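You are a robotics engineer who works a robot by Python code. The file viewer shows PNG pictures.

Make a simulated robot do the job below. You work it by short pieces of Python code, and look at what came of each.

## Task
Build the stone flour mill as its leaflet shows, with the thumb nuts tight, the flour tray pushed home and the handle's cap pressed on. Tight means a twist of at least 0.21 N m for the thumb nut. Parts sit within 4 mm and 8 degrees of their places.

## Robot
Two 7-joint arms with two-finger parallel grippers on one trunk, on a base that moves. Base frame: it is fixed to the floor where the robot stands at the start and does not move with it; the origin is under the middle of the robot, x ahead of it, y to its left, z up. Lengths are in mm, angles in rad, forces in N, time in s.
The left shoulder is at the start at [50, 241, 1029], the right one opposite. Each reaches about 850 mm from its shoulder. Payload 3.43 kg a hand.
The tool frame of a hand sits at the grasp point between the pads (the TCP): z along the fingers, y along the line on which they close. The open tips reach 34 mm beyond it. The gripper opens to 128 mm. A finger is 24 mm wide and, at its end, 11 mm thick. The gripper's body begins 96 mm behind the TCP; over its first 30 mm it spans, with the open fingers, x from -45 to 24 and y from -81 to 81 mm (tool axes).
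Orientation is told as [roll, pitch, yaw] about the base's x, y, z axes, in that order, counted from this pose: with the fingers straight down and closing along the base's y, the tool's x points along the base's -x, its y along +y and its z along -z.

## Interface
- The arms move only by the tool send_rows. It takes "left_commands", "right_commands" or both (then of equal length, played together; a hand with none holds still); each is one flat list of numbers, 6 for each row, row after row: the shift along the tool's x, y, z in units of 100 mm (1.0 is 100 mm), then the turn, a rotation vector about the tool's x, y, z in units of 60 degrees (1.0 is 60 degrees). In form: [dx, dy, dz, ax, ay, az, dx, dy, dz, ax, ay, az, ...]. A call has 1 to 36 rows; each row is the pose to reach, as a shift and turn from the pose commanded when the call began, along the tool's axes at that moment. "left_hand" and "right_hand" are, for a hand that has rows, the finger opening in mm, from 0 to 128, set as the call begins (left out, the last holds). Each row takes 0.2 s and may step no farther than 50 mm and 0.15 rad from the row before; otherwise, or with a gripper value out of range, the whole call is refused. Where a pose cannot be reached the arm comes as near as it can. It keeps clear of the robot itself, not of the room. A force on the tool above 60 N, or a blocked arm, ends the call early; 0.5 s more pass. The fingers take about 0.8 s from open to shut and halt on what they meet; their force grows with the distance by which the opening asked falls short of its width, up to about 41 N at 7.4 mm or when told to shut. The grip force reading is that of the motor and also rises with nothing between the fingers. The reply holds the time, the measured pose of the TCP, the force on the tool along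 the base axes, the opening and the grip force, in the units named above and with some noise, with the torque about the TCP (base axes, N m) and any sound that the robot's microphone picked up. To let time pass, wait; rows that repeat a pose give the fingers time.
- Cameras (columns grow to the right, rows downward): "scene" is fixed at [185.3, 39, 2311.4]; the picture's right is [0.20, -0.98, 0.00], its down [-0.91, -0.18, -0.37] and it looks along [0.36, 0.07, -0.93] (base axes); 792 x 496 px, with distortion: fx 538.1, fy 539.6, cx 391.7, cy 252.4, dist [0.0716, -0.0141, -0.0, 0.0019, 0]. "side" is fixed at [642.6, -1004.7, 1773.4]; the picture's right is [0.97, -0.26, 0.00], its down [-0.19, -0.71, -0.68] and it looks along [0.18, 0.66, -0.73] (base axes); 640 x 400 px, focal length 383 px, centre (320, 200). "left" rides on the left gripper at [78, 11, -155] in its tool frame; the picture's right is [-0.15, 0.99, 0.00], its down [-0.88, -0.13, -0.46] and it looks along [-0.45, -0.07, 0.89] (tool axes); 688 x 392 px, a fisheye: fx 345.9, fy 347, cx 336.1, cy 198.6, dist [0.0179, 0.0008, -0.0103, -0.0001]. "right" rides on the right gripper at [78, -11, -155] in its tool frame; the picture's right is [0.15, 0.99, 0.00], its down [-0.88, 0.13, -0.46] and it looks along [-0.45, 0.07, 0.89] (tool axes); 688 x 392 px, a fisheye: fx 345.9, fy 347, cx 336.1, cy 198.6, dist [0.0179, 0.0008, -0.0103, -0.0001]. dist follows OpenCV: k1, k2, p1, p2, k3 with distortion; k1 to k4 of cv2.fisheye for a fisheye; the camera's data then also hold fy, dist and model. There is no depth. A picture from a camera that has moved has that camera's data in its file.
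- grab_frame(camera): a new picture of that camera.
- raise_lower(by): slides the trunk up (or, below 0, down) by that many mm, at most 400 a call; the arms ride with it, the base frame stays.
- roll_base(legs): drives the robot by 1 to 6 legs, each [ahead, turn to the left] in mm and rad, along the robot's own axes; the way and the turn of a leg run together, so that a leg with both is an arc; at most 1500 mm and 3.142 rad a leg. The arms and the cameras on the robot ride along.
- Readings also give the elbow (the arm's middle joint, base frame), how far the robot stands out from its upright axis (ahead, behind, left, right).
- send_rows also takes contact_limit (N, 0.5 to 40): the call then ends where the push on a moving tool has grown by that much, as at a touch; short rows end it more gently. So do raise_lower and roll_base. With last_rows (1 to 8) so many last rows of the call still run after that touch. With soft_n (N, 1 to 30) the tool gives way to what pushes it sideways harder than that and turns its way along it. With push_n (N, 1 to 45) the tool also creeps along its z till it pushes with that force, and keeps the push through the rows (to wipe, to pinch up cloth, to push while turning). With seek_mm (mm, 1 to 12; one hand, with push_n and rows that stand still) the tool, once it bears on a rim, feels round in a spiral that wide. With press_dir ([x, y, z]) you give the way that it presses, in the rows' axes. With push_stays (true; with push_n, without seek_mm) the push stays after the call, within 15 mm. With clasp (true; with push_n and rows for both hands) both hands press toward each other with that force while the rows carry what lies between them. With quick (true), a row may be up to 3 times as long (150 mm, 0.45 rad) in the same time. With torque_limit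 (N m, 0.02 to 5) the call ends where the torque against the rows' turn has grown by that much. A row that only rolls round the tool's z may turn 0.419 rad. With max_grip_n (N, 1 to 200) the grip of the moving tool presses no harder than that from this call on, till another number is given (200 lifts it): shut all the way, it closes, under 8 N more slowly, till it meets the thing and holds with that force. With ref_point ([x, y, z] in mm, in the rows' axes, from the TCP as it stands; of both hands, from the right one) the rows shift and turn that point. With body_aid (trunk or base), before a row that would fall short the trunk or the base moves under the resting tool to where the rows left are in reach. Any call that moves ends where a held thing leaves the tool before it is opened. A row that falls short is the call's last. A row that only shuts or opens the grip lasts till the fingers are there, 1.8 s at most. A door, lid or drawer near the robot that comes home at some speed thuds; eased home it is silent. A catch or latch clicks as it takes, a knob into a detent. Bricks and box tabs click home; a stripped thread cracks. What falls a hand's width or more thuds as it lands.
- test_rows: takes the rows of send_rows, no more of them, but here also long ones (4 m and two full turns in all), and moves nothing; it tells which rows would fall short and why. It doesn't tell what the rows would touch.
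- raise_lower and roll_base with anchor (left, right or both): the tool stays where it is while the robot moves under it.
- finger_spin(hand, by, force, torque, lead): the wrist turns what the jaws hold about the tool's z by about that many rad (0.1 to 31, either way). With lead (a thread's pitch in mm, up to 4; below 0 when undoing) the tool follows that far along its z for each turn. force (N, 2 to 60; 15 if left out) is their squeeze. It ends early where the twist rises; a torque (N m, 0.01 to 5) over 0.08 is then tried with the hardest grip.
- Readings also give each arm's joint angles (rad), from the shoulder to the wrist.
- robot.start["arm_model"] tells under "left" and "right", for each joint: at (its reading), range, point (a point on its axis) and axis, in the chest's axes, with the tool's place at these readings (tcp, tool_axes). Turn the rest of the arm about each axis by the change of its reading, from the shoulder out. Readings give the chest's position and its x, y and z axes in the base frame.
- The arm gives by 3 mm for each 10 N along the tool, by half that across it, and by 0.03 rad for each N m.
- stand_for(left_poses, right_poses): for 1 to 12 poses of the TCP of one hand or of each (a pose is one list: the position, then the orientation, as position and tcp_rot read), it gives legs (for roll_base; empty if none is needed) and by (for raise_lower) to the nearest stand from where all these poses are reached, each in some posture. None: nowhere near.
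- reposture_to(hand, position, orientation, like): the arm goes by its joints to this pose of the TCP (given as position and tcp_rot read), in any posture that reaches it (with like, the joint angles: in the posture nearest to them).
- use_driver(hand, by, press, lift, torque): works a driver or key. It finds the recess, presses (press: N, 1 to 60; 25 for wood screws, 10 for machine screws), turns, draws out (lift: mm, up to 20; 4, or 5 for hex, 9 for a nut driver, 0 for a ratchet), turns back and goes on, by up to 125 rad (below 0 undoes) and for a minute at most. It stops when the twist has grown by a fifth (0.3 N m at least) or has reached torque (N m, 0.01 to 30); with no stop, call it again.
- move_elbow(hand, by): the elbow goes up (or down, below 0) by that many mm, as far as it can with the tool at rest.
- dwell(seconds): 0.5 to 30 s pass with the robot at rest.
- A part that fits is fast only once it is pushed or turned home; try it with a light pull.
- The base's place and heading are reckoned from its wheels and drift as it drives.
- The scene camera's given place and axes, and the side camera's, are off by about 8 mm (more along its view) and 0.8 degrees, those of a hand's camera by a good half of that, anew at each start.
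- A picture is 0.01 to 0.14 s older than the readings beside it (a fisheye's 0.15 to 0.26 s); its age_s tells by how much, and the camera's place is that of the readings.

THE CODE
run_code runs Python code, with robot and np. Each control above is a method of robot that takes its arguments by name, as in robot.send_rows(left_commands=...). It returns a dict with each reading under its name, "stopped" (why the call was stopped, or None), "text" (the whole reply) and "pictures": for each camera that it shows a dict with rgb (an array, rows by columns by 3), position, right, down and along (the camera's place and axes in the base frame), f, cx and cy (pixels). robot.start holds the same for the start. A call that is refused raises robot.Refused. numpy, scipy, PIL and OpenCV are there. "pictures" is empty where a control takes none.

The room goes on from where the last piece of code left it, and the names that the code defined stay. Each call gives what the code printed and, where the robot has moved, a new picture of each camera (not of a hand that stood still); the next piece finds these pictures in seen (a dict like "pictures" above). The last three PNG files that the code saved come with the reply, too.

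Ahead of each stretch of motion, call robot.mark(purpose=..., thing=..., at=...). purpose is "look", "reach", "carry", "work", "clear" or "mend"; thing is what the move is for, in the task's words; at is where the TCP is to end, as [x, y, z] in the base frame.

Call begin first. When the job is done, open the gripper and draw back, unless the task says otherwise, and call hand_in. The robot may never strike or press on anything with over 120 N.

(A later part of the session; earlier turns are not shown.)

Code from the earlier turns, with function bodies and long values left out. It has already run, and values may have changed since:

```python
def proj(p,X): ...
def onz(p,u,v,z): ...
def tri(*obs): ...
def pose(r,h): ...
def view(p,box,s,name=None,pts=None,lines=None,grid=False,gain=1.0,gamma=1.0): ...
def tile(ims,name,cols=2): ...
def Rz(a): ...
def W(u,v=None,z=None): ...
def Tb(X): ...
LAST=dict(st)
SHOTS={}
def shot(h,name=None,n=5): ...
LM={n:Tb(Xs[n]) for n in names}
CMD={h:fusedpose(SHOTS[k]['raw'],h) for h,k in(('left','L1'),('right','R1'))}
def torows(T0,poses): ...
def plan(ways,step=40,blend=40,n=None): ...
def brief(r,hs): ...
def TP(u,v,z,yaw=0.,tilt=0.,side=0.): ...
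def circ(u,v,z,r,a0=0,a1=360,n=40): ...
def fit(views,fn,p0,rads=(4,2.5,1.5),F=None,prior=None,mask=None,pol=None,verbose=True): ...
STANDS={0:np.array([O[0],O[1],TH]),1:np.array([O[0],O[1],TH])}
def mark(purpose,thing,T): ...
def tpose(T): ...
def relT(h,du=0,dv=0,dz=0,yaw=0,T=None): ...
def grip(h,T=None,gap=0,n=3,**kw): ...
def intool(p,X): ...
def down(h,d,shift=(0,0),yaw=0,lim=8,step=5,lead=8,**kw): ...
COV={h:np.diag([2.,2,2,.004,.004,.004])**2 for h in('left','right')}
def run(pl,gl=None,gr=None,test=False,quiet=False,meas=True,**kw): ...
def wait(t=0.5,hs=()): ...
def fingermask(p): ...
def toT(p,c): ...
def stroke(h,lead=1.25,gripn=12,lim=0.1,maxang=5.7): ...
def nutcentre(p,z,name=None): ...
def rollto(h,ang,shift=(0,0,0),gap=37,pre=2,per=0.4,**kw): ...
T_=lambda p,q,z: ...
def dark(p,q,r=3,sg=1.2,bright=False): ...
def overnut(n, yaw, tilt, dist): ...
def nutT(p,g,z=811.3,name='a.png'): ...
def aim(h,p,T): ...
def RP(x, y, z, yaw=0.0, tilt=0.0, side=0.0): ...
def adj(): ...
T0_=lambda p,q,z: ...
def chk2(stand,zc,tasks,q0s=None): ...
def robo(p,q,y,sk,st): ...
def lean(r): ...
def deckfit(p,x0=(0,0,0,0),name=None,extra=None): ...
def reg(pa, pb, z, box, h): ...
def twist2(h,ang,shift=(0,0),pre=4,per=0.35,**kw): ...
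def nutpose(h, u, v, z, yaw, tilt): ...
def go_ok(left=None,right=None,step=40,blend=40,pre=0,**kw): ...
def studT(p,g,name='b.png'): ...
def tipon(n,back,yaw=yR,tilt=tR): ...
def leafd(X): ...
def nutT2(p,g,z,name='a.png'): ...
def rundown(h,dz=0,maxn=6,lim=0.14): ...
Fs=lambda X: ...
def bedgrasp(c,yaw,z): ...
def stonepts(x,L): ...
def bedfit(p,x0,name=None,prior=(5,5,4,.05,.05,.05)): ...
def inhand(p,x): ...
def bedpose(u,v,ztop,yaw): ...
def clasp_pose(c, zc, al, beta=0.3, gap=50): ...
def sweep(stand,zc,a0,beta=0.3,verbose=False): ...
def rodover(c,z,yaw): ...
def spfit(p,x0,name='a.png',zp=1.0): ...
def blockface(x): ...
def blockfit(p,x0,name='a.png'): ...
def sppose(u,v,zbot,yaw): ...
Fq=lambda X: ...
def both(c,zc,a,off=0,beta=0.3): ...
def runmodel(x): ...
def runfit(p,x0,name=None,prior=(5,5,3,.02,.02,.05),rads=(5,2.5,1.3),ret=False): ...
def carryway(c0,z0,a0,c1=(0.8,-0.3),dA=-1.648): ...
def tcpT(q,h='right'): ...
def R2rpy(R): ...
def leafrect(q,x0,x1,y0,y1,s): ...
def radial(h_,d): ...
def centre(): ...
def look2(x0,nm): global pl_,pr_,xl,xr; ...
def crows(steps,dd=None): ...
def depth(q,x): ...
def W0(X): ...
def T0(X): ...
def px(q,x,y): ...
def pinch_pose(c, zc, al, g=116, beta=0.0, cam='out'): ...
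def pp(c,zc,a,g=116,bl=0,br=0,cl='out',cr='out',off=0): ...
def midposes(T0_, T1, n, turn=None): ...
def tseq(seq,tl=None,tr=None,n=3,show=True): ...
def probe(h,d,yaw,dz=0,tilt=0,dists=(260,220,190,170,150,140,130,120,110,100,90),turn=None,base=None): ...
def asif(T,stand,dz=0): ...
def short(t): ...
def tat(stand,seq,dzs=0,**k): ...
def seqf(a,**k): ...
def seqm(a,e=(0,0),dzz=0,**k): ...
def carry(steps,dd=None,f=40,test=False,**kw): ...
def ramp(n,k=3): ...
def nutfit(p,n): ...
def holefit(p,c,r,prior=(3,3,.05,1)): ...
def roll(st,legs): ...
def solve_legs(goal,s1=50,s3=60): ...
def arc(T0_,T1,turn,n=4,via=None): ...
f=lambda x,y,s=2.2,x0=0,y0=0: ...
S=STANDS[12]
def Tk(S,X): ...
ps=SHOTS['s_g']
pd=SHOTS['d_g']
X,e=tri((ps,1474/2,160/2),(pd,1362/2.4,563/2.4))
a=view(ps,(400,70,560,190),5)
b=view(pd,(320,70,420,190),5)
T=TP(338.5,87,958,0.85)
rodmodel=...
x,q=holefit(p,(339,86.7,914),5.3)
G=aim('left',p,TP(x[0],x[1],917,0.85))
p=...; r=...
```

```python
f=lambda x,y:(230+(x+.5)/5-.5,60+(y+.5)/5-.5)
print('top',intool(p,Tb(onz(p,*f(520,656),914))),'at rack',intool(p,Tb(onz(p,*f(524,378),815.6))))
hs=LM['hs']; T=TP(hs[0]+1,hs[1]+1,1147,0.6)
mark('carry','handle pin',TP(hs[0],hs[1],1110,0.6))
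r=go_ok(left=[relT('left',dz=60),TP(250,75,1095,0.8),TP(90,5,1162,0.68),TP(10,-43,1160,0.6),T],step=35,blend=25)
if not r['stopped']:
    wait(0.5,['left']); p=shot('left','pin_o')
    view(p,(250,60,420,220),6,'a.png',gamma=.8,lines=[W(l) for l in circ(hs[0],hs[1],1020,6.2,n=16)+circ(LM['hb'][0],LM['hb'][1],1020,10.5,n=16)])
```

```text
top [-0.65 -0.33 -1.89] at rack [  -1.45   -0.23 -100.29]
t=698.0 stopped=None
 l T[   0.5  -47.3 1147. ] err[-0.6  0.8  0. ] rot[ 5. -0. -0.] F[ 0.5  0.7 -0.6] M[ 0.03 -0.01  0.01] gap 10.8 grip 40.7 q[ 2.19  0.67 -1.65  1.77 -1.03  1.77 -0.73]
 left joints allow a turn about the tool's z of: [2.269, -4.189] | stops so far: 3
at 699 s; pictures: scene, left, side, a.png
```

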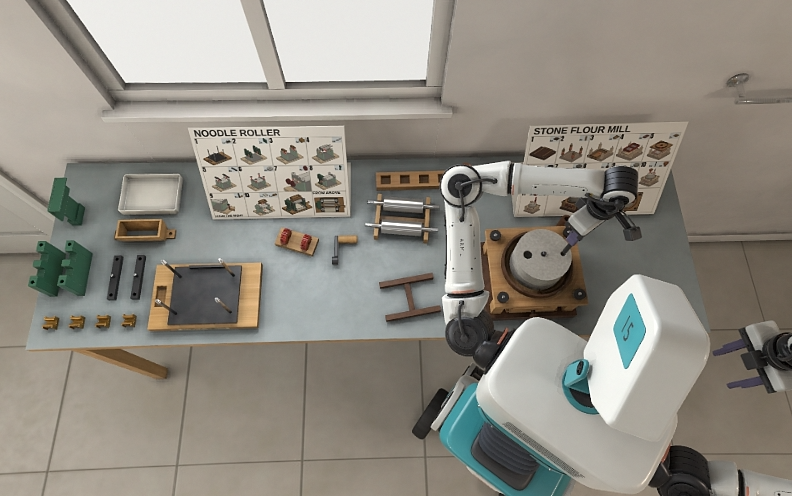

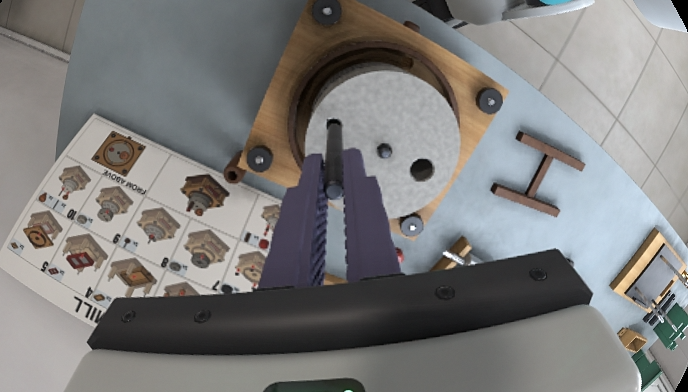

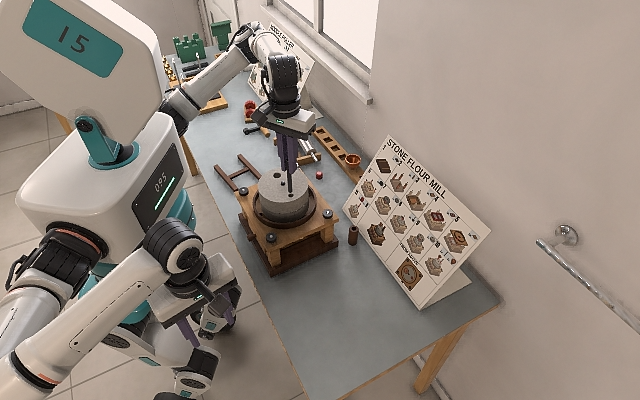

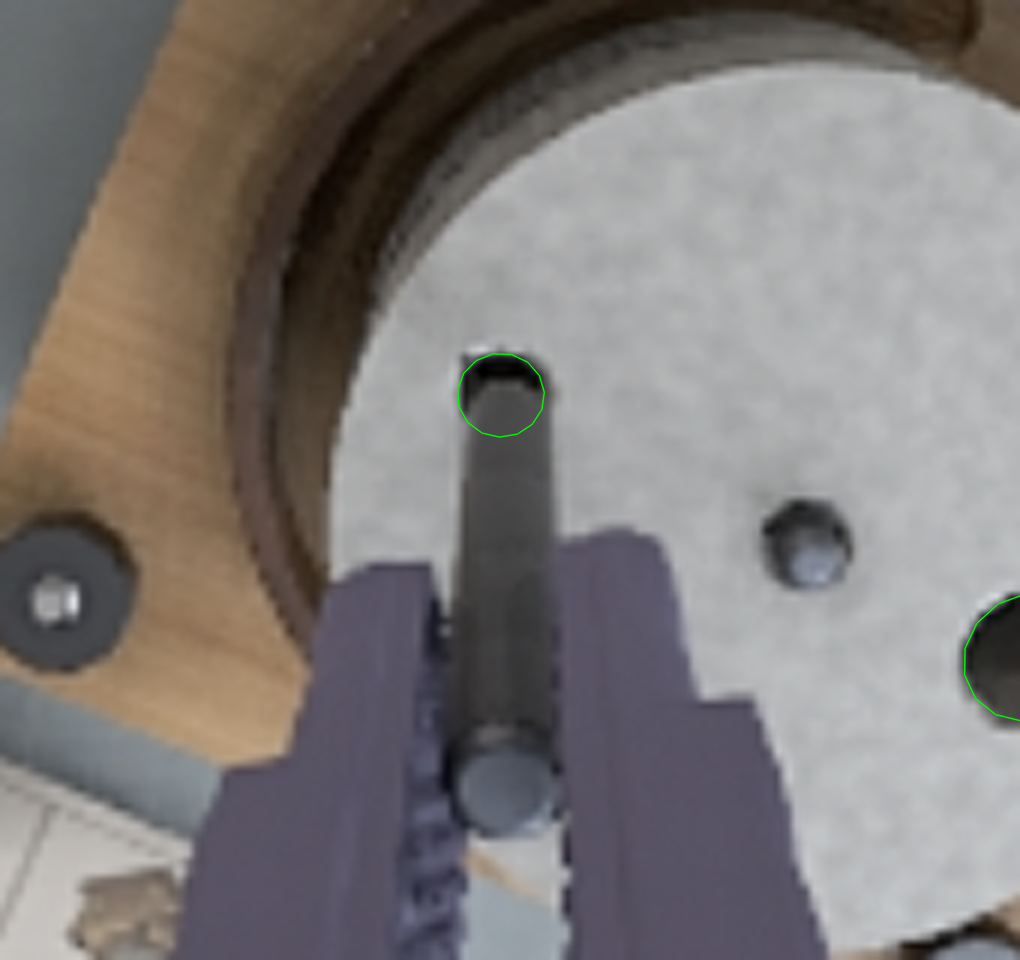

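```python
f=lambda x,y:(250+(x+.5)/6-.5,60+(y+.5)/6-.5)
H=Tb(onz(p,*f(504.5,394),1019.8)); print(H,intool(p,H),tpose(p['T']))
ax=lambda z:np.array([-0.65+(-1.45+.65)*(z+1.9)/(-98.4),-0.28,z])
top,bot=toT(p,ax(-1.9)),toT(p,ax(-119)); print(top,bot)
L=rodmodel(p,top,bot,5.5)+circ(*bot,5.5,n=16)+circ(*top,5.5,n=16)
view(p,(310,105,360,205),9,'a.png',gamma=.6,lines=[W(l) for l in L])
```

```text
[  -0.27  -48.63 1019.8 ] [  -2.48   -0.82 -127.08] [   1.44  -46.96 1146.88    0.     -0.      0.6 ]
[   1.06  -47.55 1144.98] [   0.16  -47.71 1027.88]
at 699 s; pictures: a.png
```

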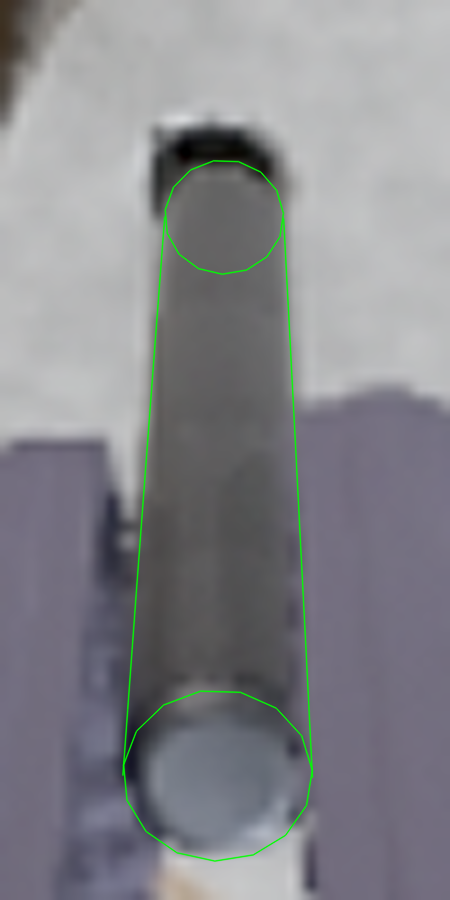

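```python
r=down('left',58,shift=(-0.9,-0.55),lim=5,step=5,lead=5)
wait(0.5); brief(LAST,['left']); p=shot('left','pin_d'); view(p,(250,60,420,220),6,'a.png',gamma=.8)
```

```text
t=701.4 stopped=stopped in row 12 (left hand): the force on the tool changed by as much as was asked; the commanded pose now lies on the row's line, as far along as the tool got
 l T[  -0.5  -48.9 1103.1] err[-1.  -0.1  0. ] rot[1. 0. 0.] F[ 0.5 -0.   0.4] M[ 0.02 -0.04  0.  ] gap 10.8 grip 40.5 q[ 2.11  0.7  -1.68  1.86 -1.1   1.69 -0.7 ]
 left joints allow a turn about the tool's z of: [2.269, -4.189] | stops so far: 3 | stopped in row 12 (left hand): the force on the tool changed by as much as was asked; the commanded pose now lies on the row's line, as far along as the tool got
t=701.9 stopped=None
 l T[  -0.5  -48.9 1103.1] err[-1.  -0.1  0. ] rot[1. 0. 0.] F[ 0.7 -0.   0.1] M[-0.02 -0.06 -0.01] gap 10.8 grip 41.1 q[ 2.11  0.7  -1.68  1.86 -1.1   1.69 -0.7 ]
 stops so far: 3
at 702 s; pictures: scene, left, side, a.png
```

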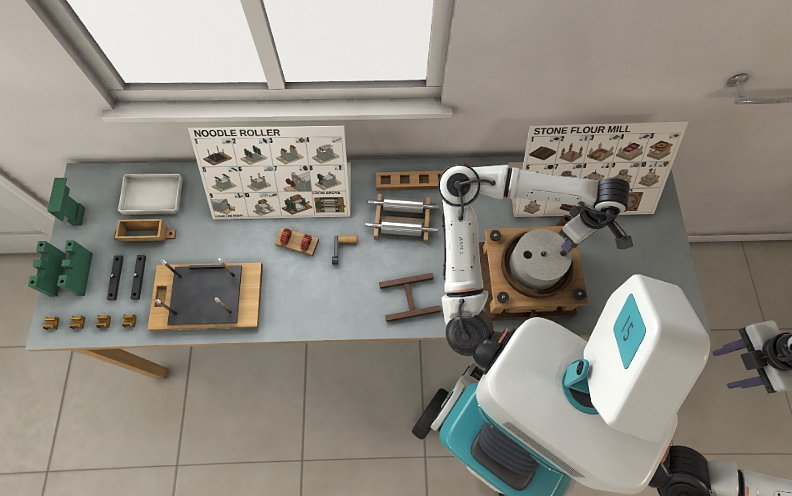

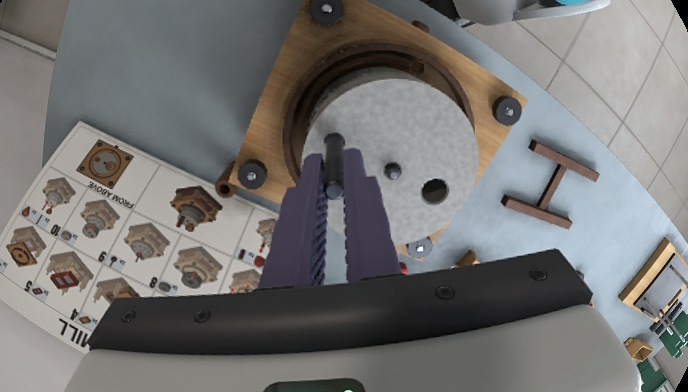

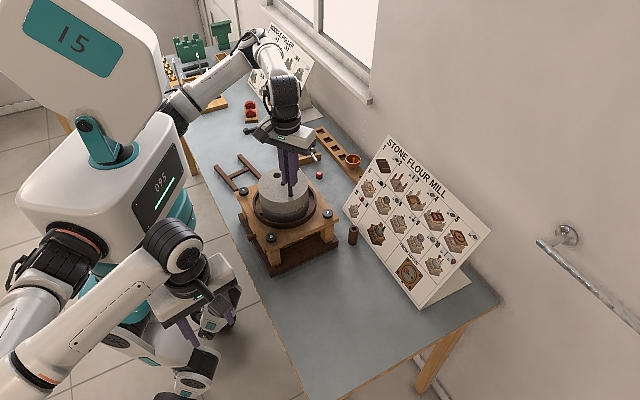

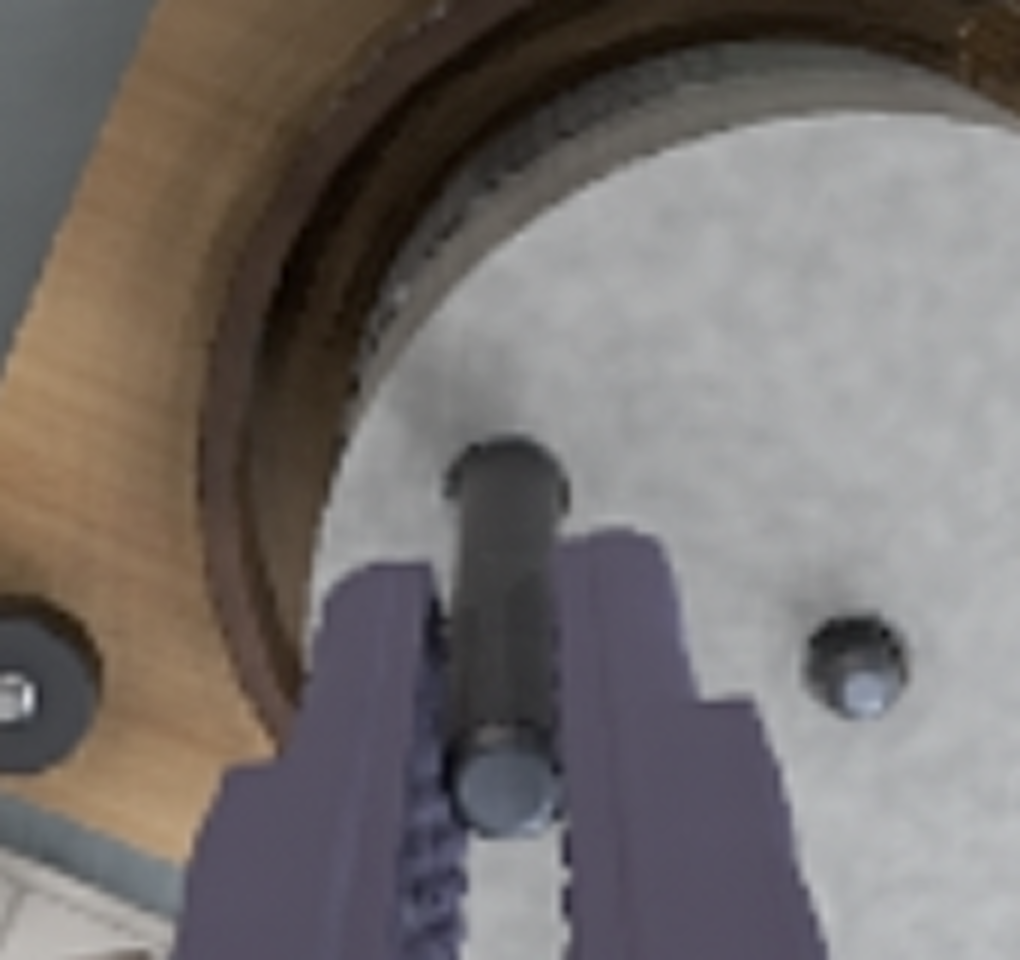

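```python
mark('work','handle pin',CMD['left']); T_=CMD['left']
r=run({'left':[CMD['left']]*3},push_n=15)
print(Tb(pose(r,'left')[0]))
```

```text
t=702.6 stopped=None
 l T[  -0.8  -48.8 1103. ] err[-1.3  0.  -0.1] rot[ 1. -4.  0.] F[ 1.5  0.8 15.1] M[ 0.13 -0.06 -0.02] gap 10.8 grip 41.2 q[ 2.11  0.7  -1.68  1.86 -1.11  1.69 -0.7 ]
 left joints allow a turn about the tool's z of: [2.269, -4.189] | stops so far: 3
[  -0.82  -48.83 1103.  ]
at 703 s; pictures: scene, side
```

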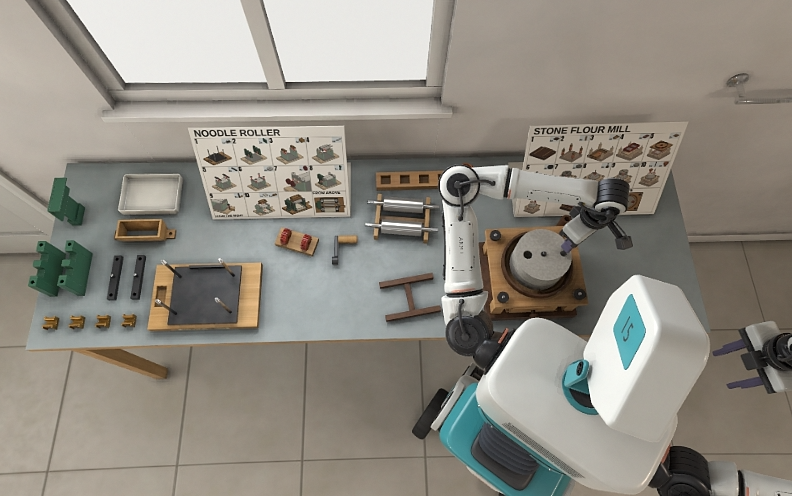

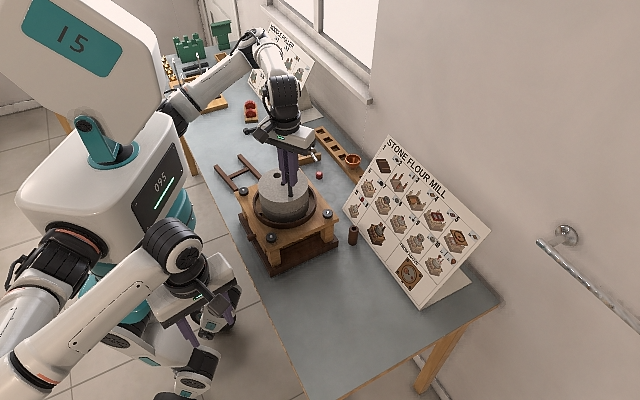

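```python
CMD['left']=relT('left',dz=-7.5); COV['left']=np.diag([.9,.9,2,.003,.003,.003])**2
T=TP(340,147,908,0.3)
mark('clear','handle pin',relT('left',dz=55))
pre=[relT('left',dz=7)]*2
pl=plan({'left':[relT('left',dz=62),TP(200,80,1120,0.42),TP(325,140,1000,0.3),T]},40,25)
pl['left']=pre+[relT('left',dz=7,T=a) if i==0 else a for i,a in enumerate(pl['left'])]
t=robot.test_rows(left_commands=torows(CMD['left'],pl['left']))['text']; print(t)
if 'every' in t:
    mark('reach','hopper',TP(340,147,874,0.3)); r=run(pl,gl=74); wait(0.5,['left']); p=shot('left','hop_h')
    x,q=holefit(p,LM['hopper'],25.5,prior=(3,3,.05,1)); print(x)
    view(p,(230,60,480,260),5,'a.png',lines=[W(l) for l in circ(*x,n=30)],gamma=.7)
```

```text
every row is in reach
t=706.8 stopped=None
 l T[340.3 145.7 909.6] err[ 0.3 -1.3  1.6] rot[-3.  0.  4.] F[ 0.6 -0.3  0.1] M[ 0.01  0.01 -0.01] gap 74.1 grip 0.1 q[ 1.66  0.94 -1.84  0.88 -1.4   1.45 -2.25]
 left joints allow a turn about the tool's z of: [0.698, -5.236] | stops so far: 3
[341.21 146.78 856.15  25.19]
at 707 s; pictures: scene, left, side, a.png
```

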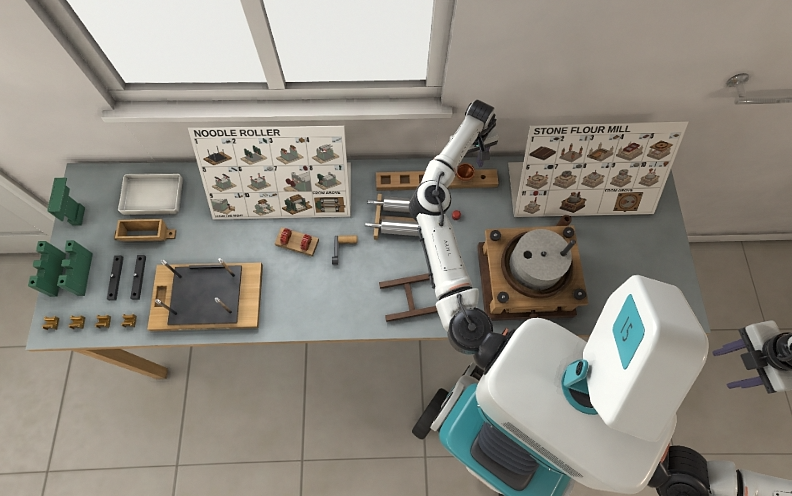

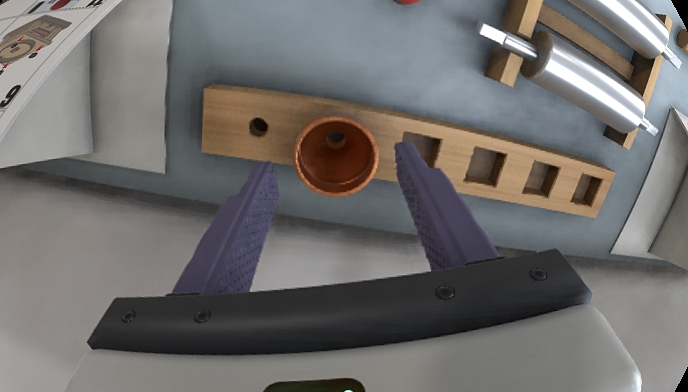

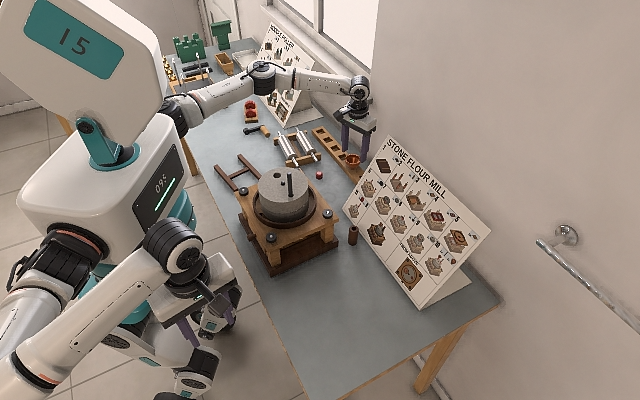

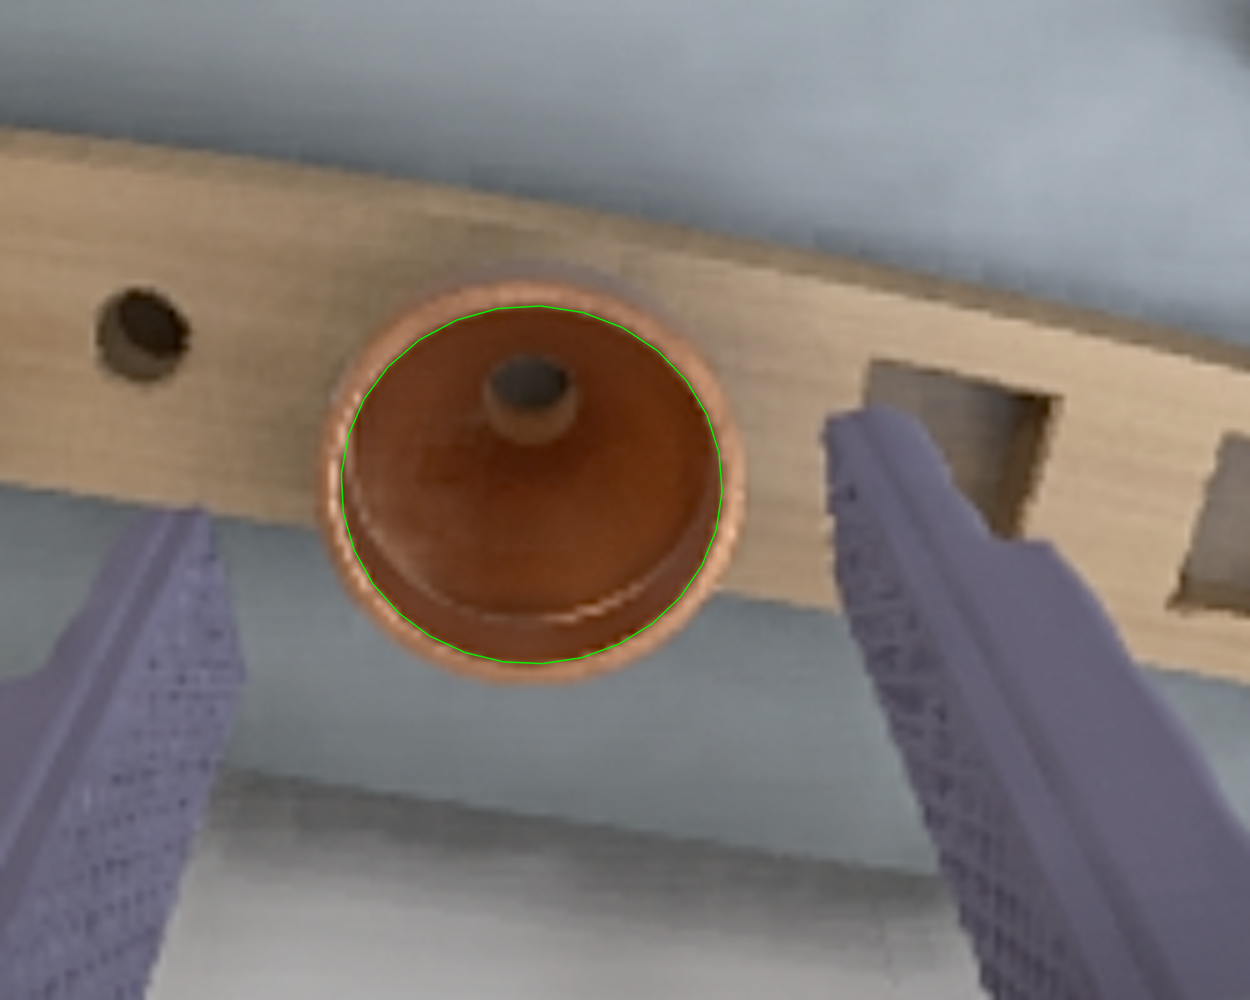

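```python
vs=[SHOTS['hop_h'],SHOTS['pin_g'],SHOTS['pin_h']]
m=lambda x:circ(x[0],x[1],x[2],x[3],n=36)
x=fit([vs[0],vs[1]],m,np.array([341,146.8,856.2,25.2]),prior=(3,3,3,1),rads=(1.5,1.2,1.0)); print(x)
p=SHOTS['hop_h']; G=aim('left',p,TP(x[0],x[1],x[2]+19,0.3))
mark('reach','hopper',G)
r=go_ok(left=[relT('left',dz=22,T=G),G],step=9,blend=5,contact_limit=8)
if not r['stopped']:
    r=grip('left',n=2,max_grip_n=22); wait(0.5); p=shot('left','hop_g'); brief(LAST,['left'])
    x2,q=holefit(p,x[:3],25.2,prior=(3,3,.05,1)); print(x2,intool(p,x2[:3]))
    view(p,(230,60,480,260),5,'a.png',lines=[W(l) for l in circ(*x2,n=30)],gamma=.7)
```

```text
fit [339.486, 146.539, 860.611, 24.703] med 0.16 px, used 59/72
[339.49 146.54 860.61  24.7 ]
t=709.1 stopped=None
 l T[338.9 145.1 879.5] err[ 0.3 -1.2 -0. ] rot[ 4. -2. -2.] F[-0.4  0.   0.3] M[-0.02 -0.    0.02] gap 74.1 grip 0.0 q[ 1.6   0.93 -1.84  0.87 -1.4   1.39 -2.26]
 left joints allow a turn about the tool's z of: [0.698, -5.236] | stops so far: 3
t=710.7 stopped=None
 l T[339.  145.9 880.8] err[ 0.1 -0.1  1.3] rot[ 1. -2. -2.] F[-0.2 -0.4 -0.3] M[ 0.04  0.01 -0.01] gap 55.2 grip 19.5 q[ 1.6   0.93 -1.84  0.87 -1.4   1.39 -2.26]
 left joints allow a turn about the tool's z of: [0.698, -5.236] | stops so far: 3
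t=711.2 stopped=None
 l T[339.  145.9 880.8] err[ 0.1 -0.1  1. ] rot[ 3. -1. -1.] F[ 0.2 -0.2 -0.3] M[-0.03 -0.04 -0.01] gap 55.2 grip 19.4 q[ 1.6   0.93 -1.84  0.87 -1.4   1.39 -2.26]
 stops so far: 3
[339.65 146.37 860.61  24.78] [  0.6    0.12 -19.77]
at 711 s; pictures: scene, left, side, a.png
```

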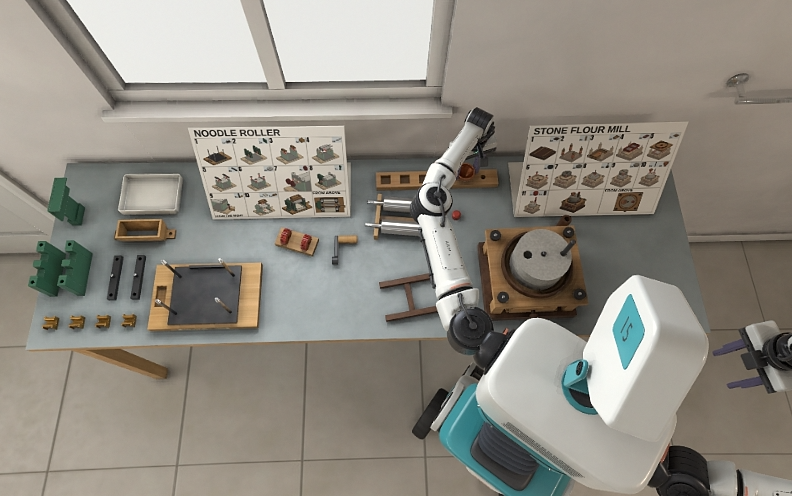

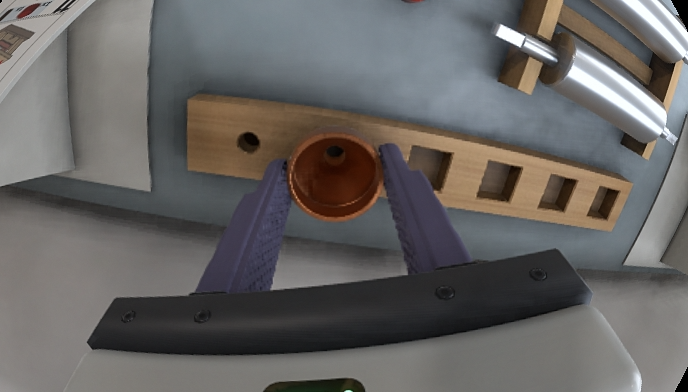

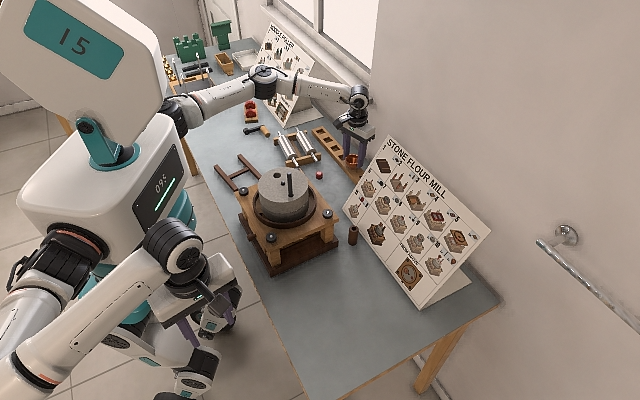

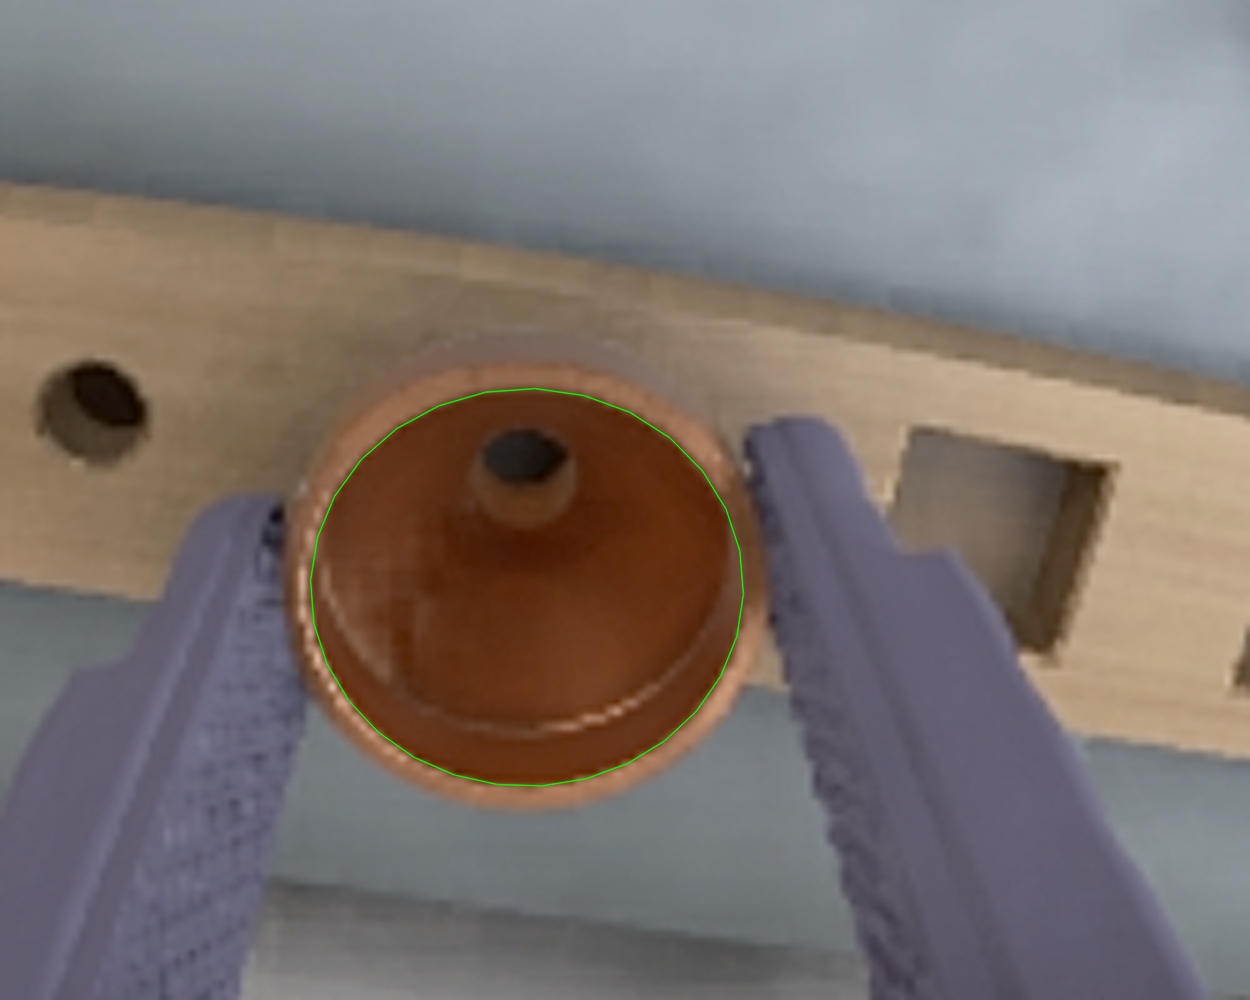

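```python
hb=LM['hb']; T=TP(hb[0]-0.5,hb[1]-0.3,1113,0.1)
mark('carry','hopper',TP(hb[0],hb[1],1085,0.1))
r=go_ok(left=[relT('left',dz=55),TP(235,115,1060,0.25),TP(110,72,1128,0.15),TP(12,43,1128,0.1),T],step=35,blend=25)
if not r['stopped']:
    wait(0.5,['left']); p=shot('left','hop_o')
    c=toT(p,[0.6,0.1,-19.8]); x2,q=holefit(p,c,24.7,prior=(3,3,.05,1)); print(x2,intool(p,x2[:3]),tpose(p['T']))
    xr_=fit([p],lambda x:circ(x[0],x[1],1019.8,70.3,n=90),np.array([.5,.6]),rads=(3,2,1.2),mask=fingermask(p))
    view(p,(170,30,470,260),4.5,'a.png',lines=[W(l) for l in circ(*x2,n=30)+circ(hb[0],hb[1],1020,10.5,n=16)+circ(*xr_,1019.8,70.3,n=90)],pts=[W(LM[n]) for n in('rod','studNL','studNR','studFL','studFR')],gamma=.8)
```

```text
t=714.9 stopped=None
 l T[   0.3   42.5 1113.6] err[-0.   2.1  0.6] rot[ 1.  1. -0.] F[-0.   0.2 -0.1] M[0.   0.   0.01] gap 55.2 grip 19.4 q[ 2.15  0.99 -1.61  2.08 -1.06  1.8  -1.22]
 left joints allow a turn about the tool's z of: [1.745, -4.538] | stops so far: 3
[   1.7    42.38 1092.64   24.65] [  0.62   0.04 -19.8 ] [   1.11   42.25 1112.44    0.      0.      0.1 ]
fit [0.832, -0.023] med 0.14 px, used 53/90
at 715 s; pictures: scene, left, side, a.png
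```

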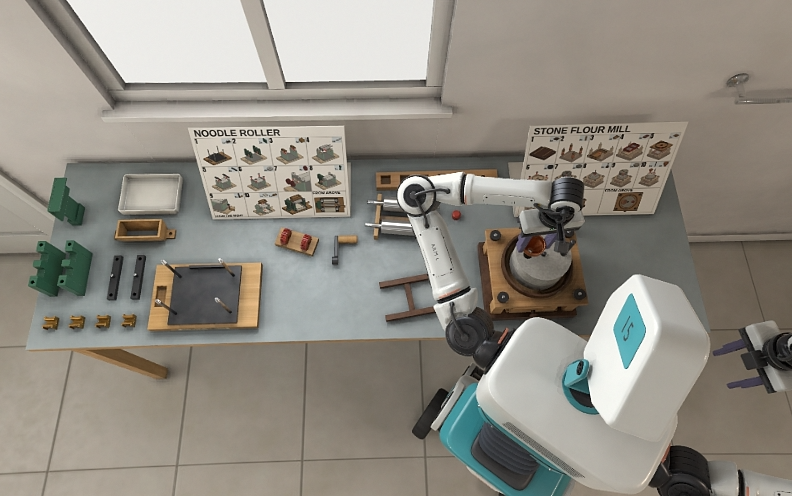

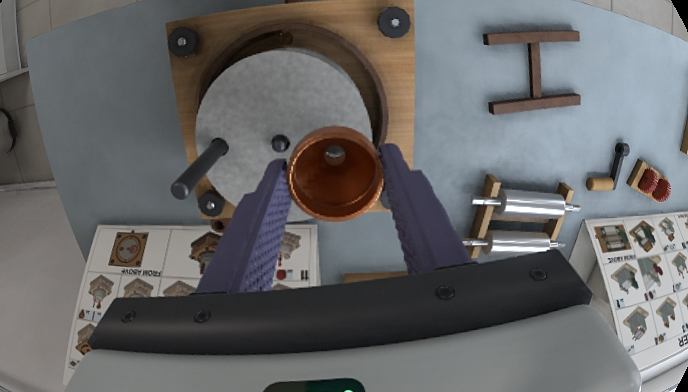

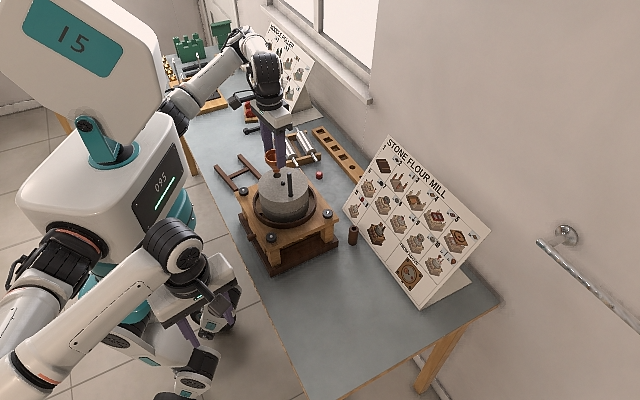

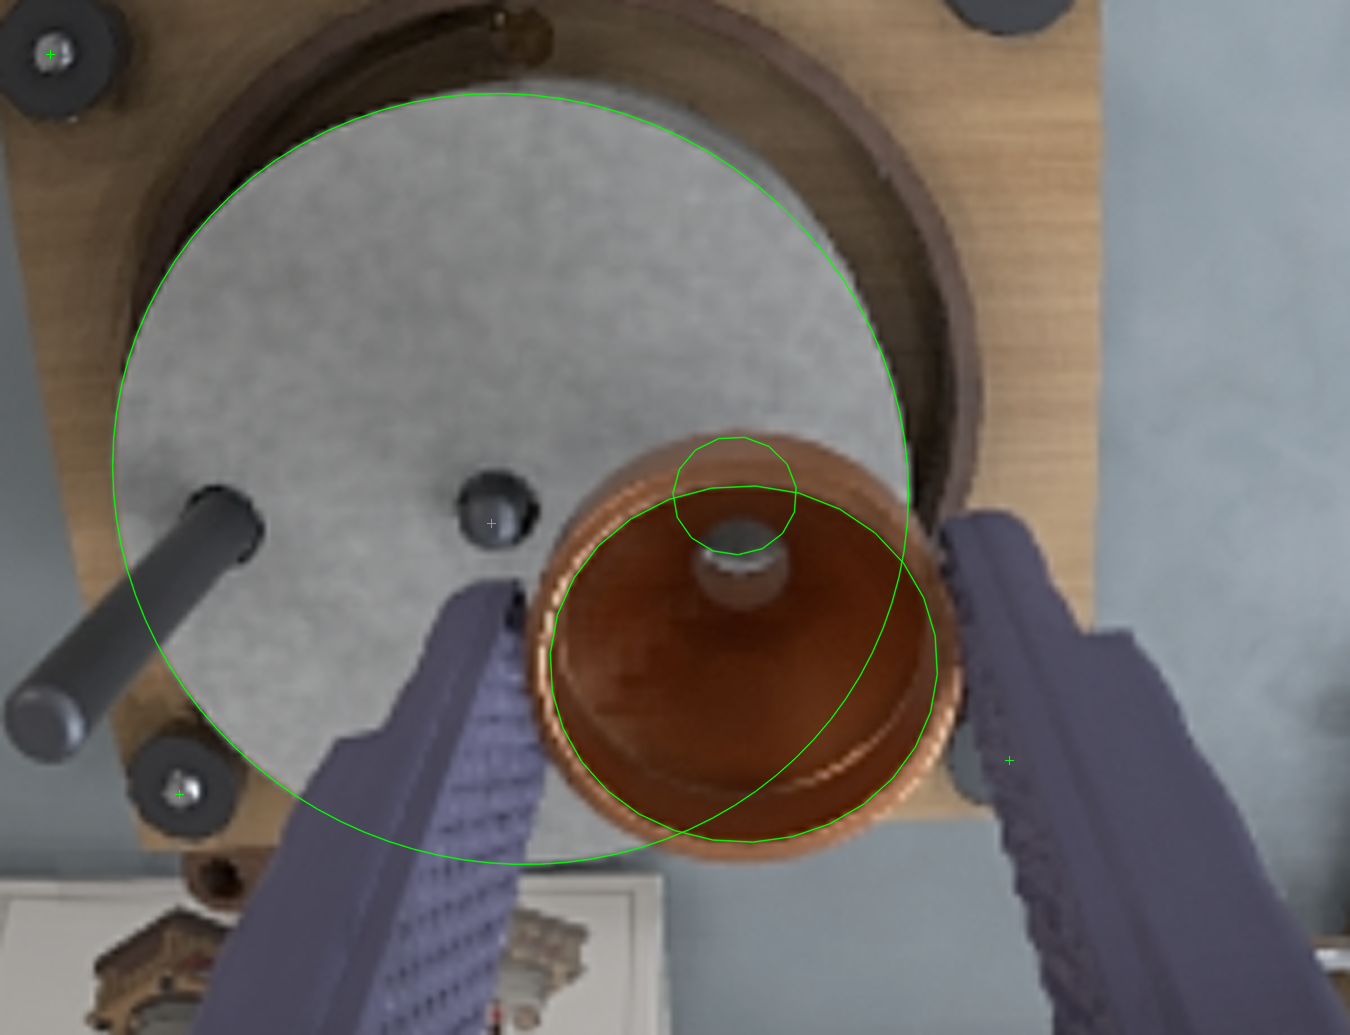

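```python
r=down('left',42,shift=(-0.95,-1.45),lim=4,step=4,lead=5)
wait(0.5); brief(LAST,['left']); p=shot('left','hop_d')
c=toT(p,[0.6,0.1,-19.8]); x2,q=holefit(p,c,24.7,prior=(3,3,.05,1)); print(x2,intool(p,x2[:3]))
pd=shot('side','d_h'); qq=proj(pd,W0([0,0,1030]))[0]
tile([view(p,(230,60,440,260),3.5,gamma=.8),view(pd,(qq[0]-35,qq[1]-40,qq[0]+35,qq[1]+30),10)],'a.png')
```

```text
t=718.2 stopped=stopped in row 11 (left hand): the force on the tool changed by as much as was asked; the commanded pose now lies on the row's line, as far along as the tool got
 l T[  -0.5   39.5 1080.9] err[-0.1 -0.3  0. ] rot[ 2. -0.  1.] F[-0.2  0.4  0.3] M[ 0.01 -0.    0.01] gap 55.2 grip 19.9 q[ 2.09  1.   -1.63  2.14 -1.13  1.74 -1.21]
 left joints allow a turn about the tool's z of: [1.745, -4.538] | stops so far: 3 | stopped in row 11 (left hand): the force on the tool changed by as much as was asked; the commanded pose now lies on the row's line, as far along as the tool got
t=718.7 stopped=None
 l T[  -0.5   39.4 1080.9] err[-0.1 -0.4  0. ] rot[ 2. -0.  1.] F[-0.8 -0.2  0.7] M[0.05 0.02 0.04] gap 55.2 grip 19.3 q[ 2.09  1.   -1.63  2.14 -1.13  1.74 -1.21]
 stops so far: 3
[   0.85   39.6  1060.14   24.67] [  0.63   0.02 -19.8 ]
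at 719 s; pictures: scene, left, side, a.png
```

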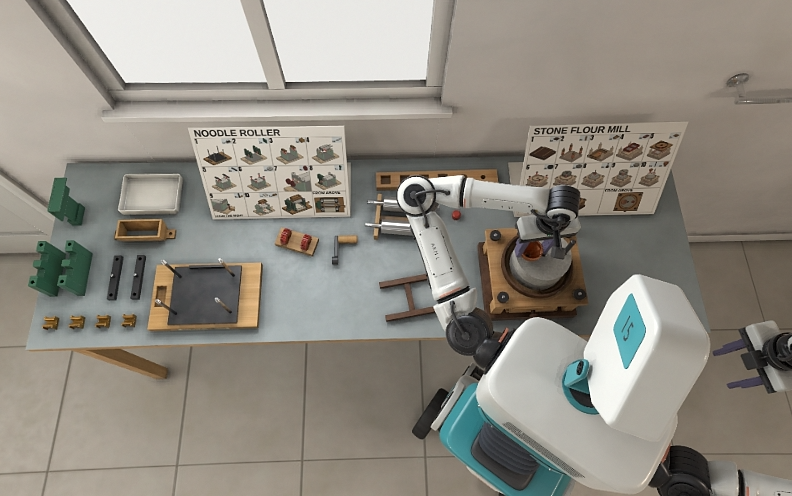

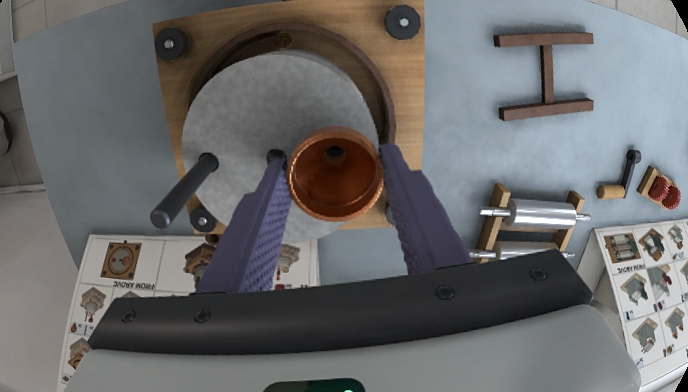

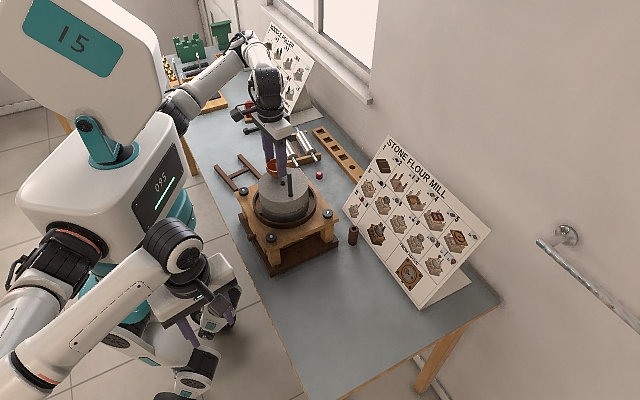

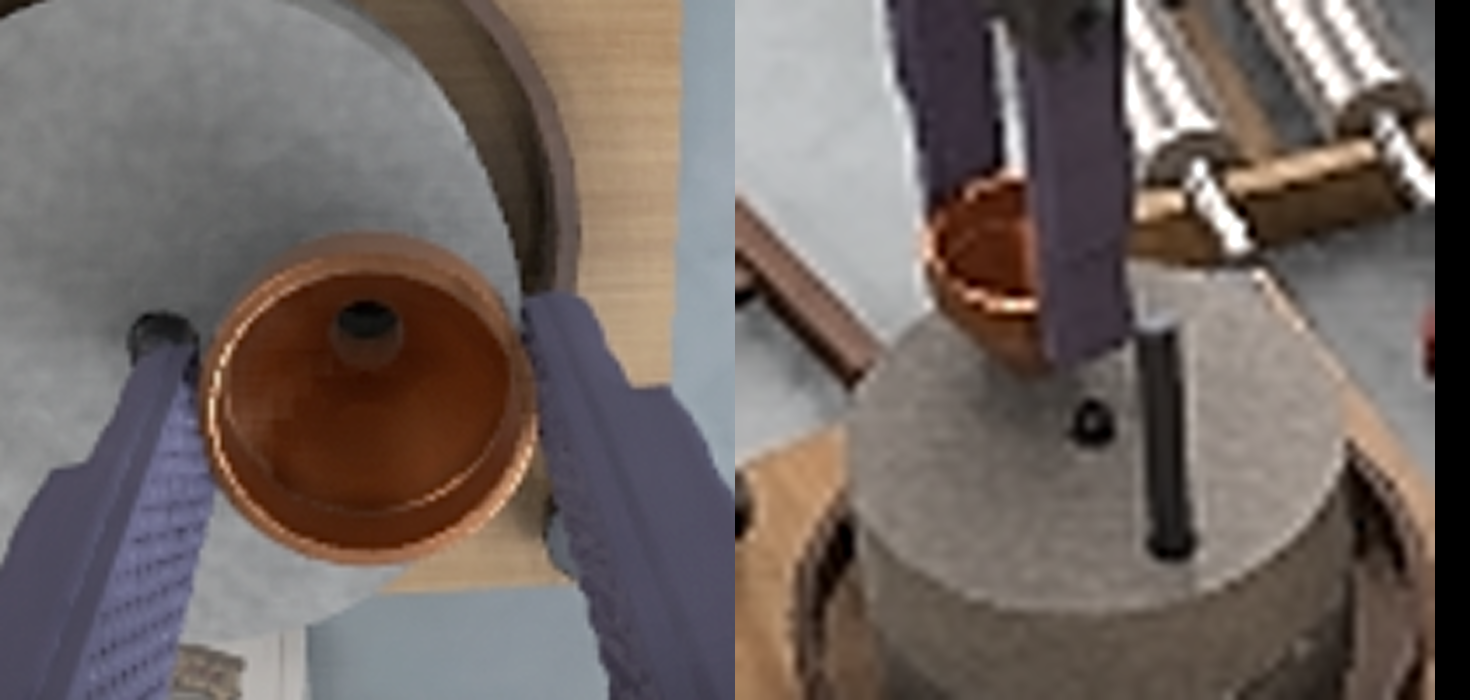

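```python
T=TP(162.4,-131,915,0.3)
mark('clear','hopper',relT('left',dz=35))
pl=plan({'left':[relT('left',dz=38),TP(90,25,1125,0.15),TP(160,-100,1070,0.27),TP(162.4,-131,985,0.3),T]},38,25)
pl['left']=[CMD['left']]*2+pl['left']
t=robot.test_rows(left_commands=torows(CMD['left'],pl['left']))['text']; print(t)
ims=[]
for k in('hop_o','hop_d'):
    q=SHOTS[k]; x=fit([q],lambda x:rodmodel(q,(x[0],x[1],1100),(x[2],x[3],1024),5.5)+circ(x[0],x[1],1100.2,5.5,n=20),np.array([-.5,-49,-.3,-49]),prior=(3,3,.7,.7),rads=(4,2.5,1.3),mask=fingermask(q)); 
    ims.append(view(q,(140,120,250,240),6,gamma=.7,lines=[W(l) for l in rodmodel(q,(x[0],x[1],1100),(x[2],x[3],1024),5.5)+circ(x[0],x[1],1100.2,5.5,n=20)]))
tile(ims,'b.png')
if 'every' in t:
    mark('reach','handle grip sleeve',TP(162.4,-131,876,0.3)); r=run(pl,gl=70,max_grip_n=200); wait(0.5,['left']); p=shot('left','sl_h')
    x,q=holefit(p,LM['grip'],6.3,prior=(3,3,.05,1)); print(x); x3,q=holefit(p,x[:3],12,prior=(3,3,.05,2)); print(x3)
    view(p,(270,80,400,220),7,'a.png',lines=[W(l) for l in circ(*x,n=30)+circ(*x3,n=30)],gamma=.6)
```

```text
every row is in reach
fit [0.321, -50.503, -1.043, -48.514] med 0.23 px, used 34/48
fit [0.061, -50.838, -1.672, -48.44] med 0.27 px, used 36/48
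t=722.6 stopped=None
 l T[ 161.9 -131.2  913.3] err[-0.5 -0.2 -1.7] rot[ 2.  3. -7.] F[ 1.5 -0.  -0.2] M[-0.02 -0.03  0.04] gap 70.0 grip 0.0 q[ 1.65  0.48 -1.78  1.18 -1.44  1.44 -1.5 ]
 left joints allow a turn about the tool's z of: [1.396, -4.538] | stops so far: 3
[ 162.8  -132.    869.43    7.26]
[ 162.32 -132.27  869.43   12.86]
at 723 s; pictures: scene, left, side, b.png, a.png
```

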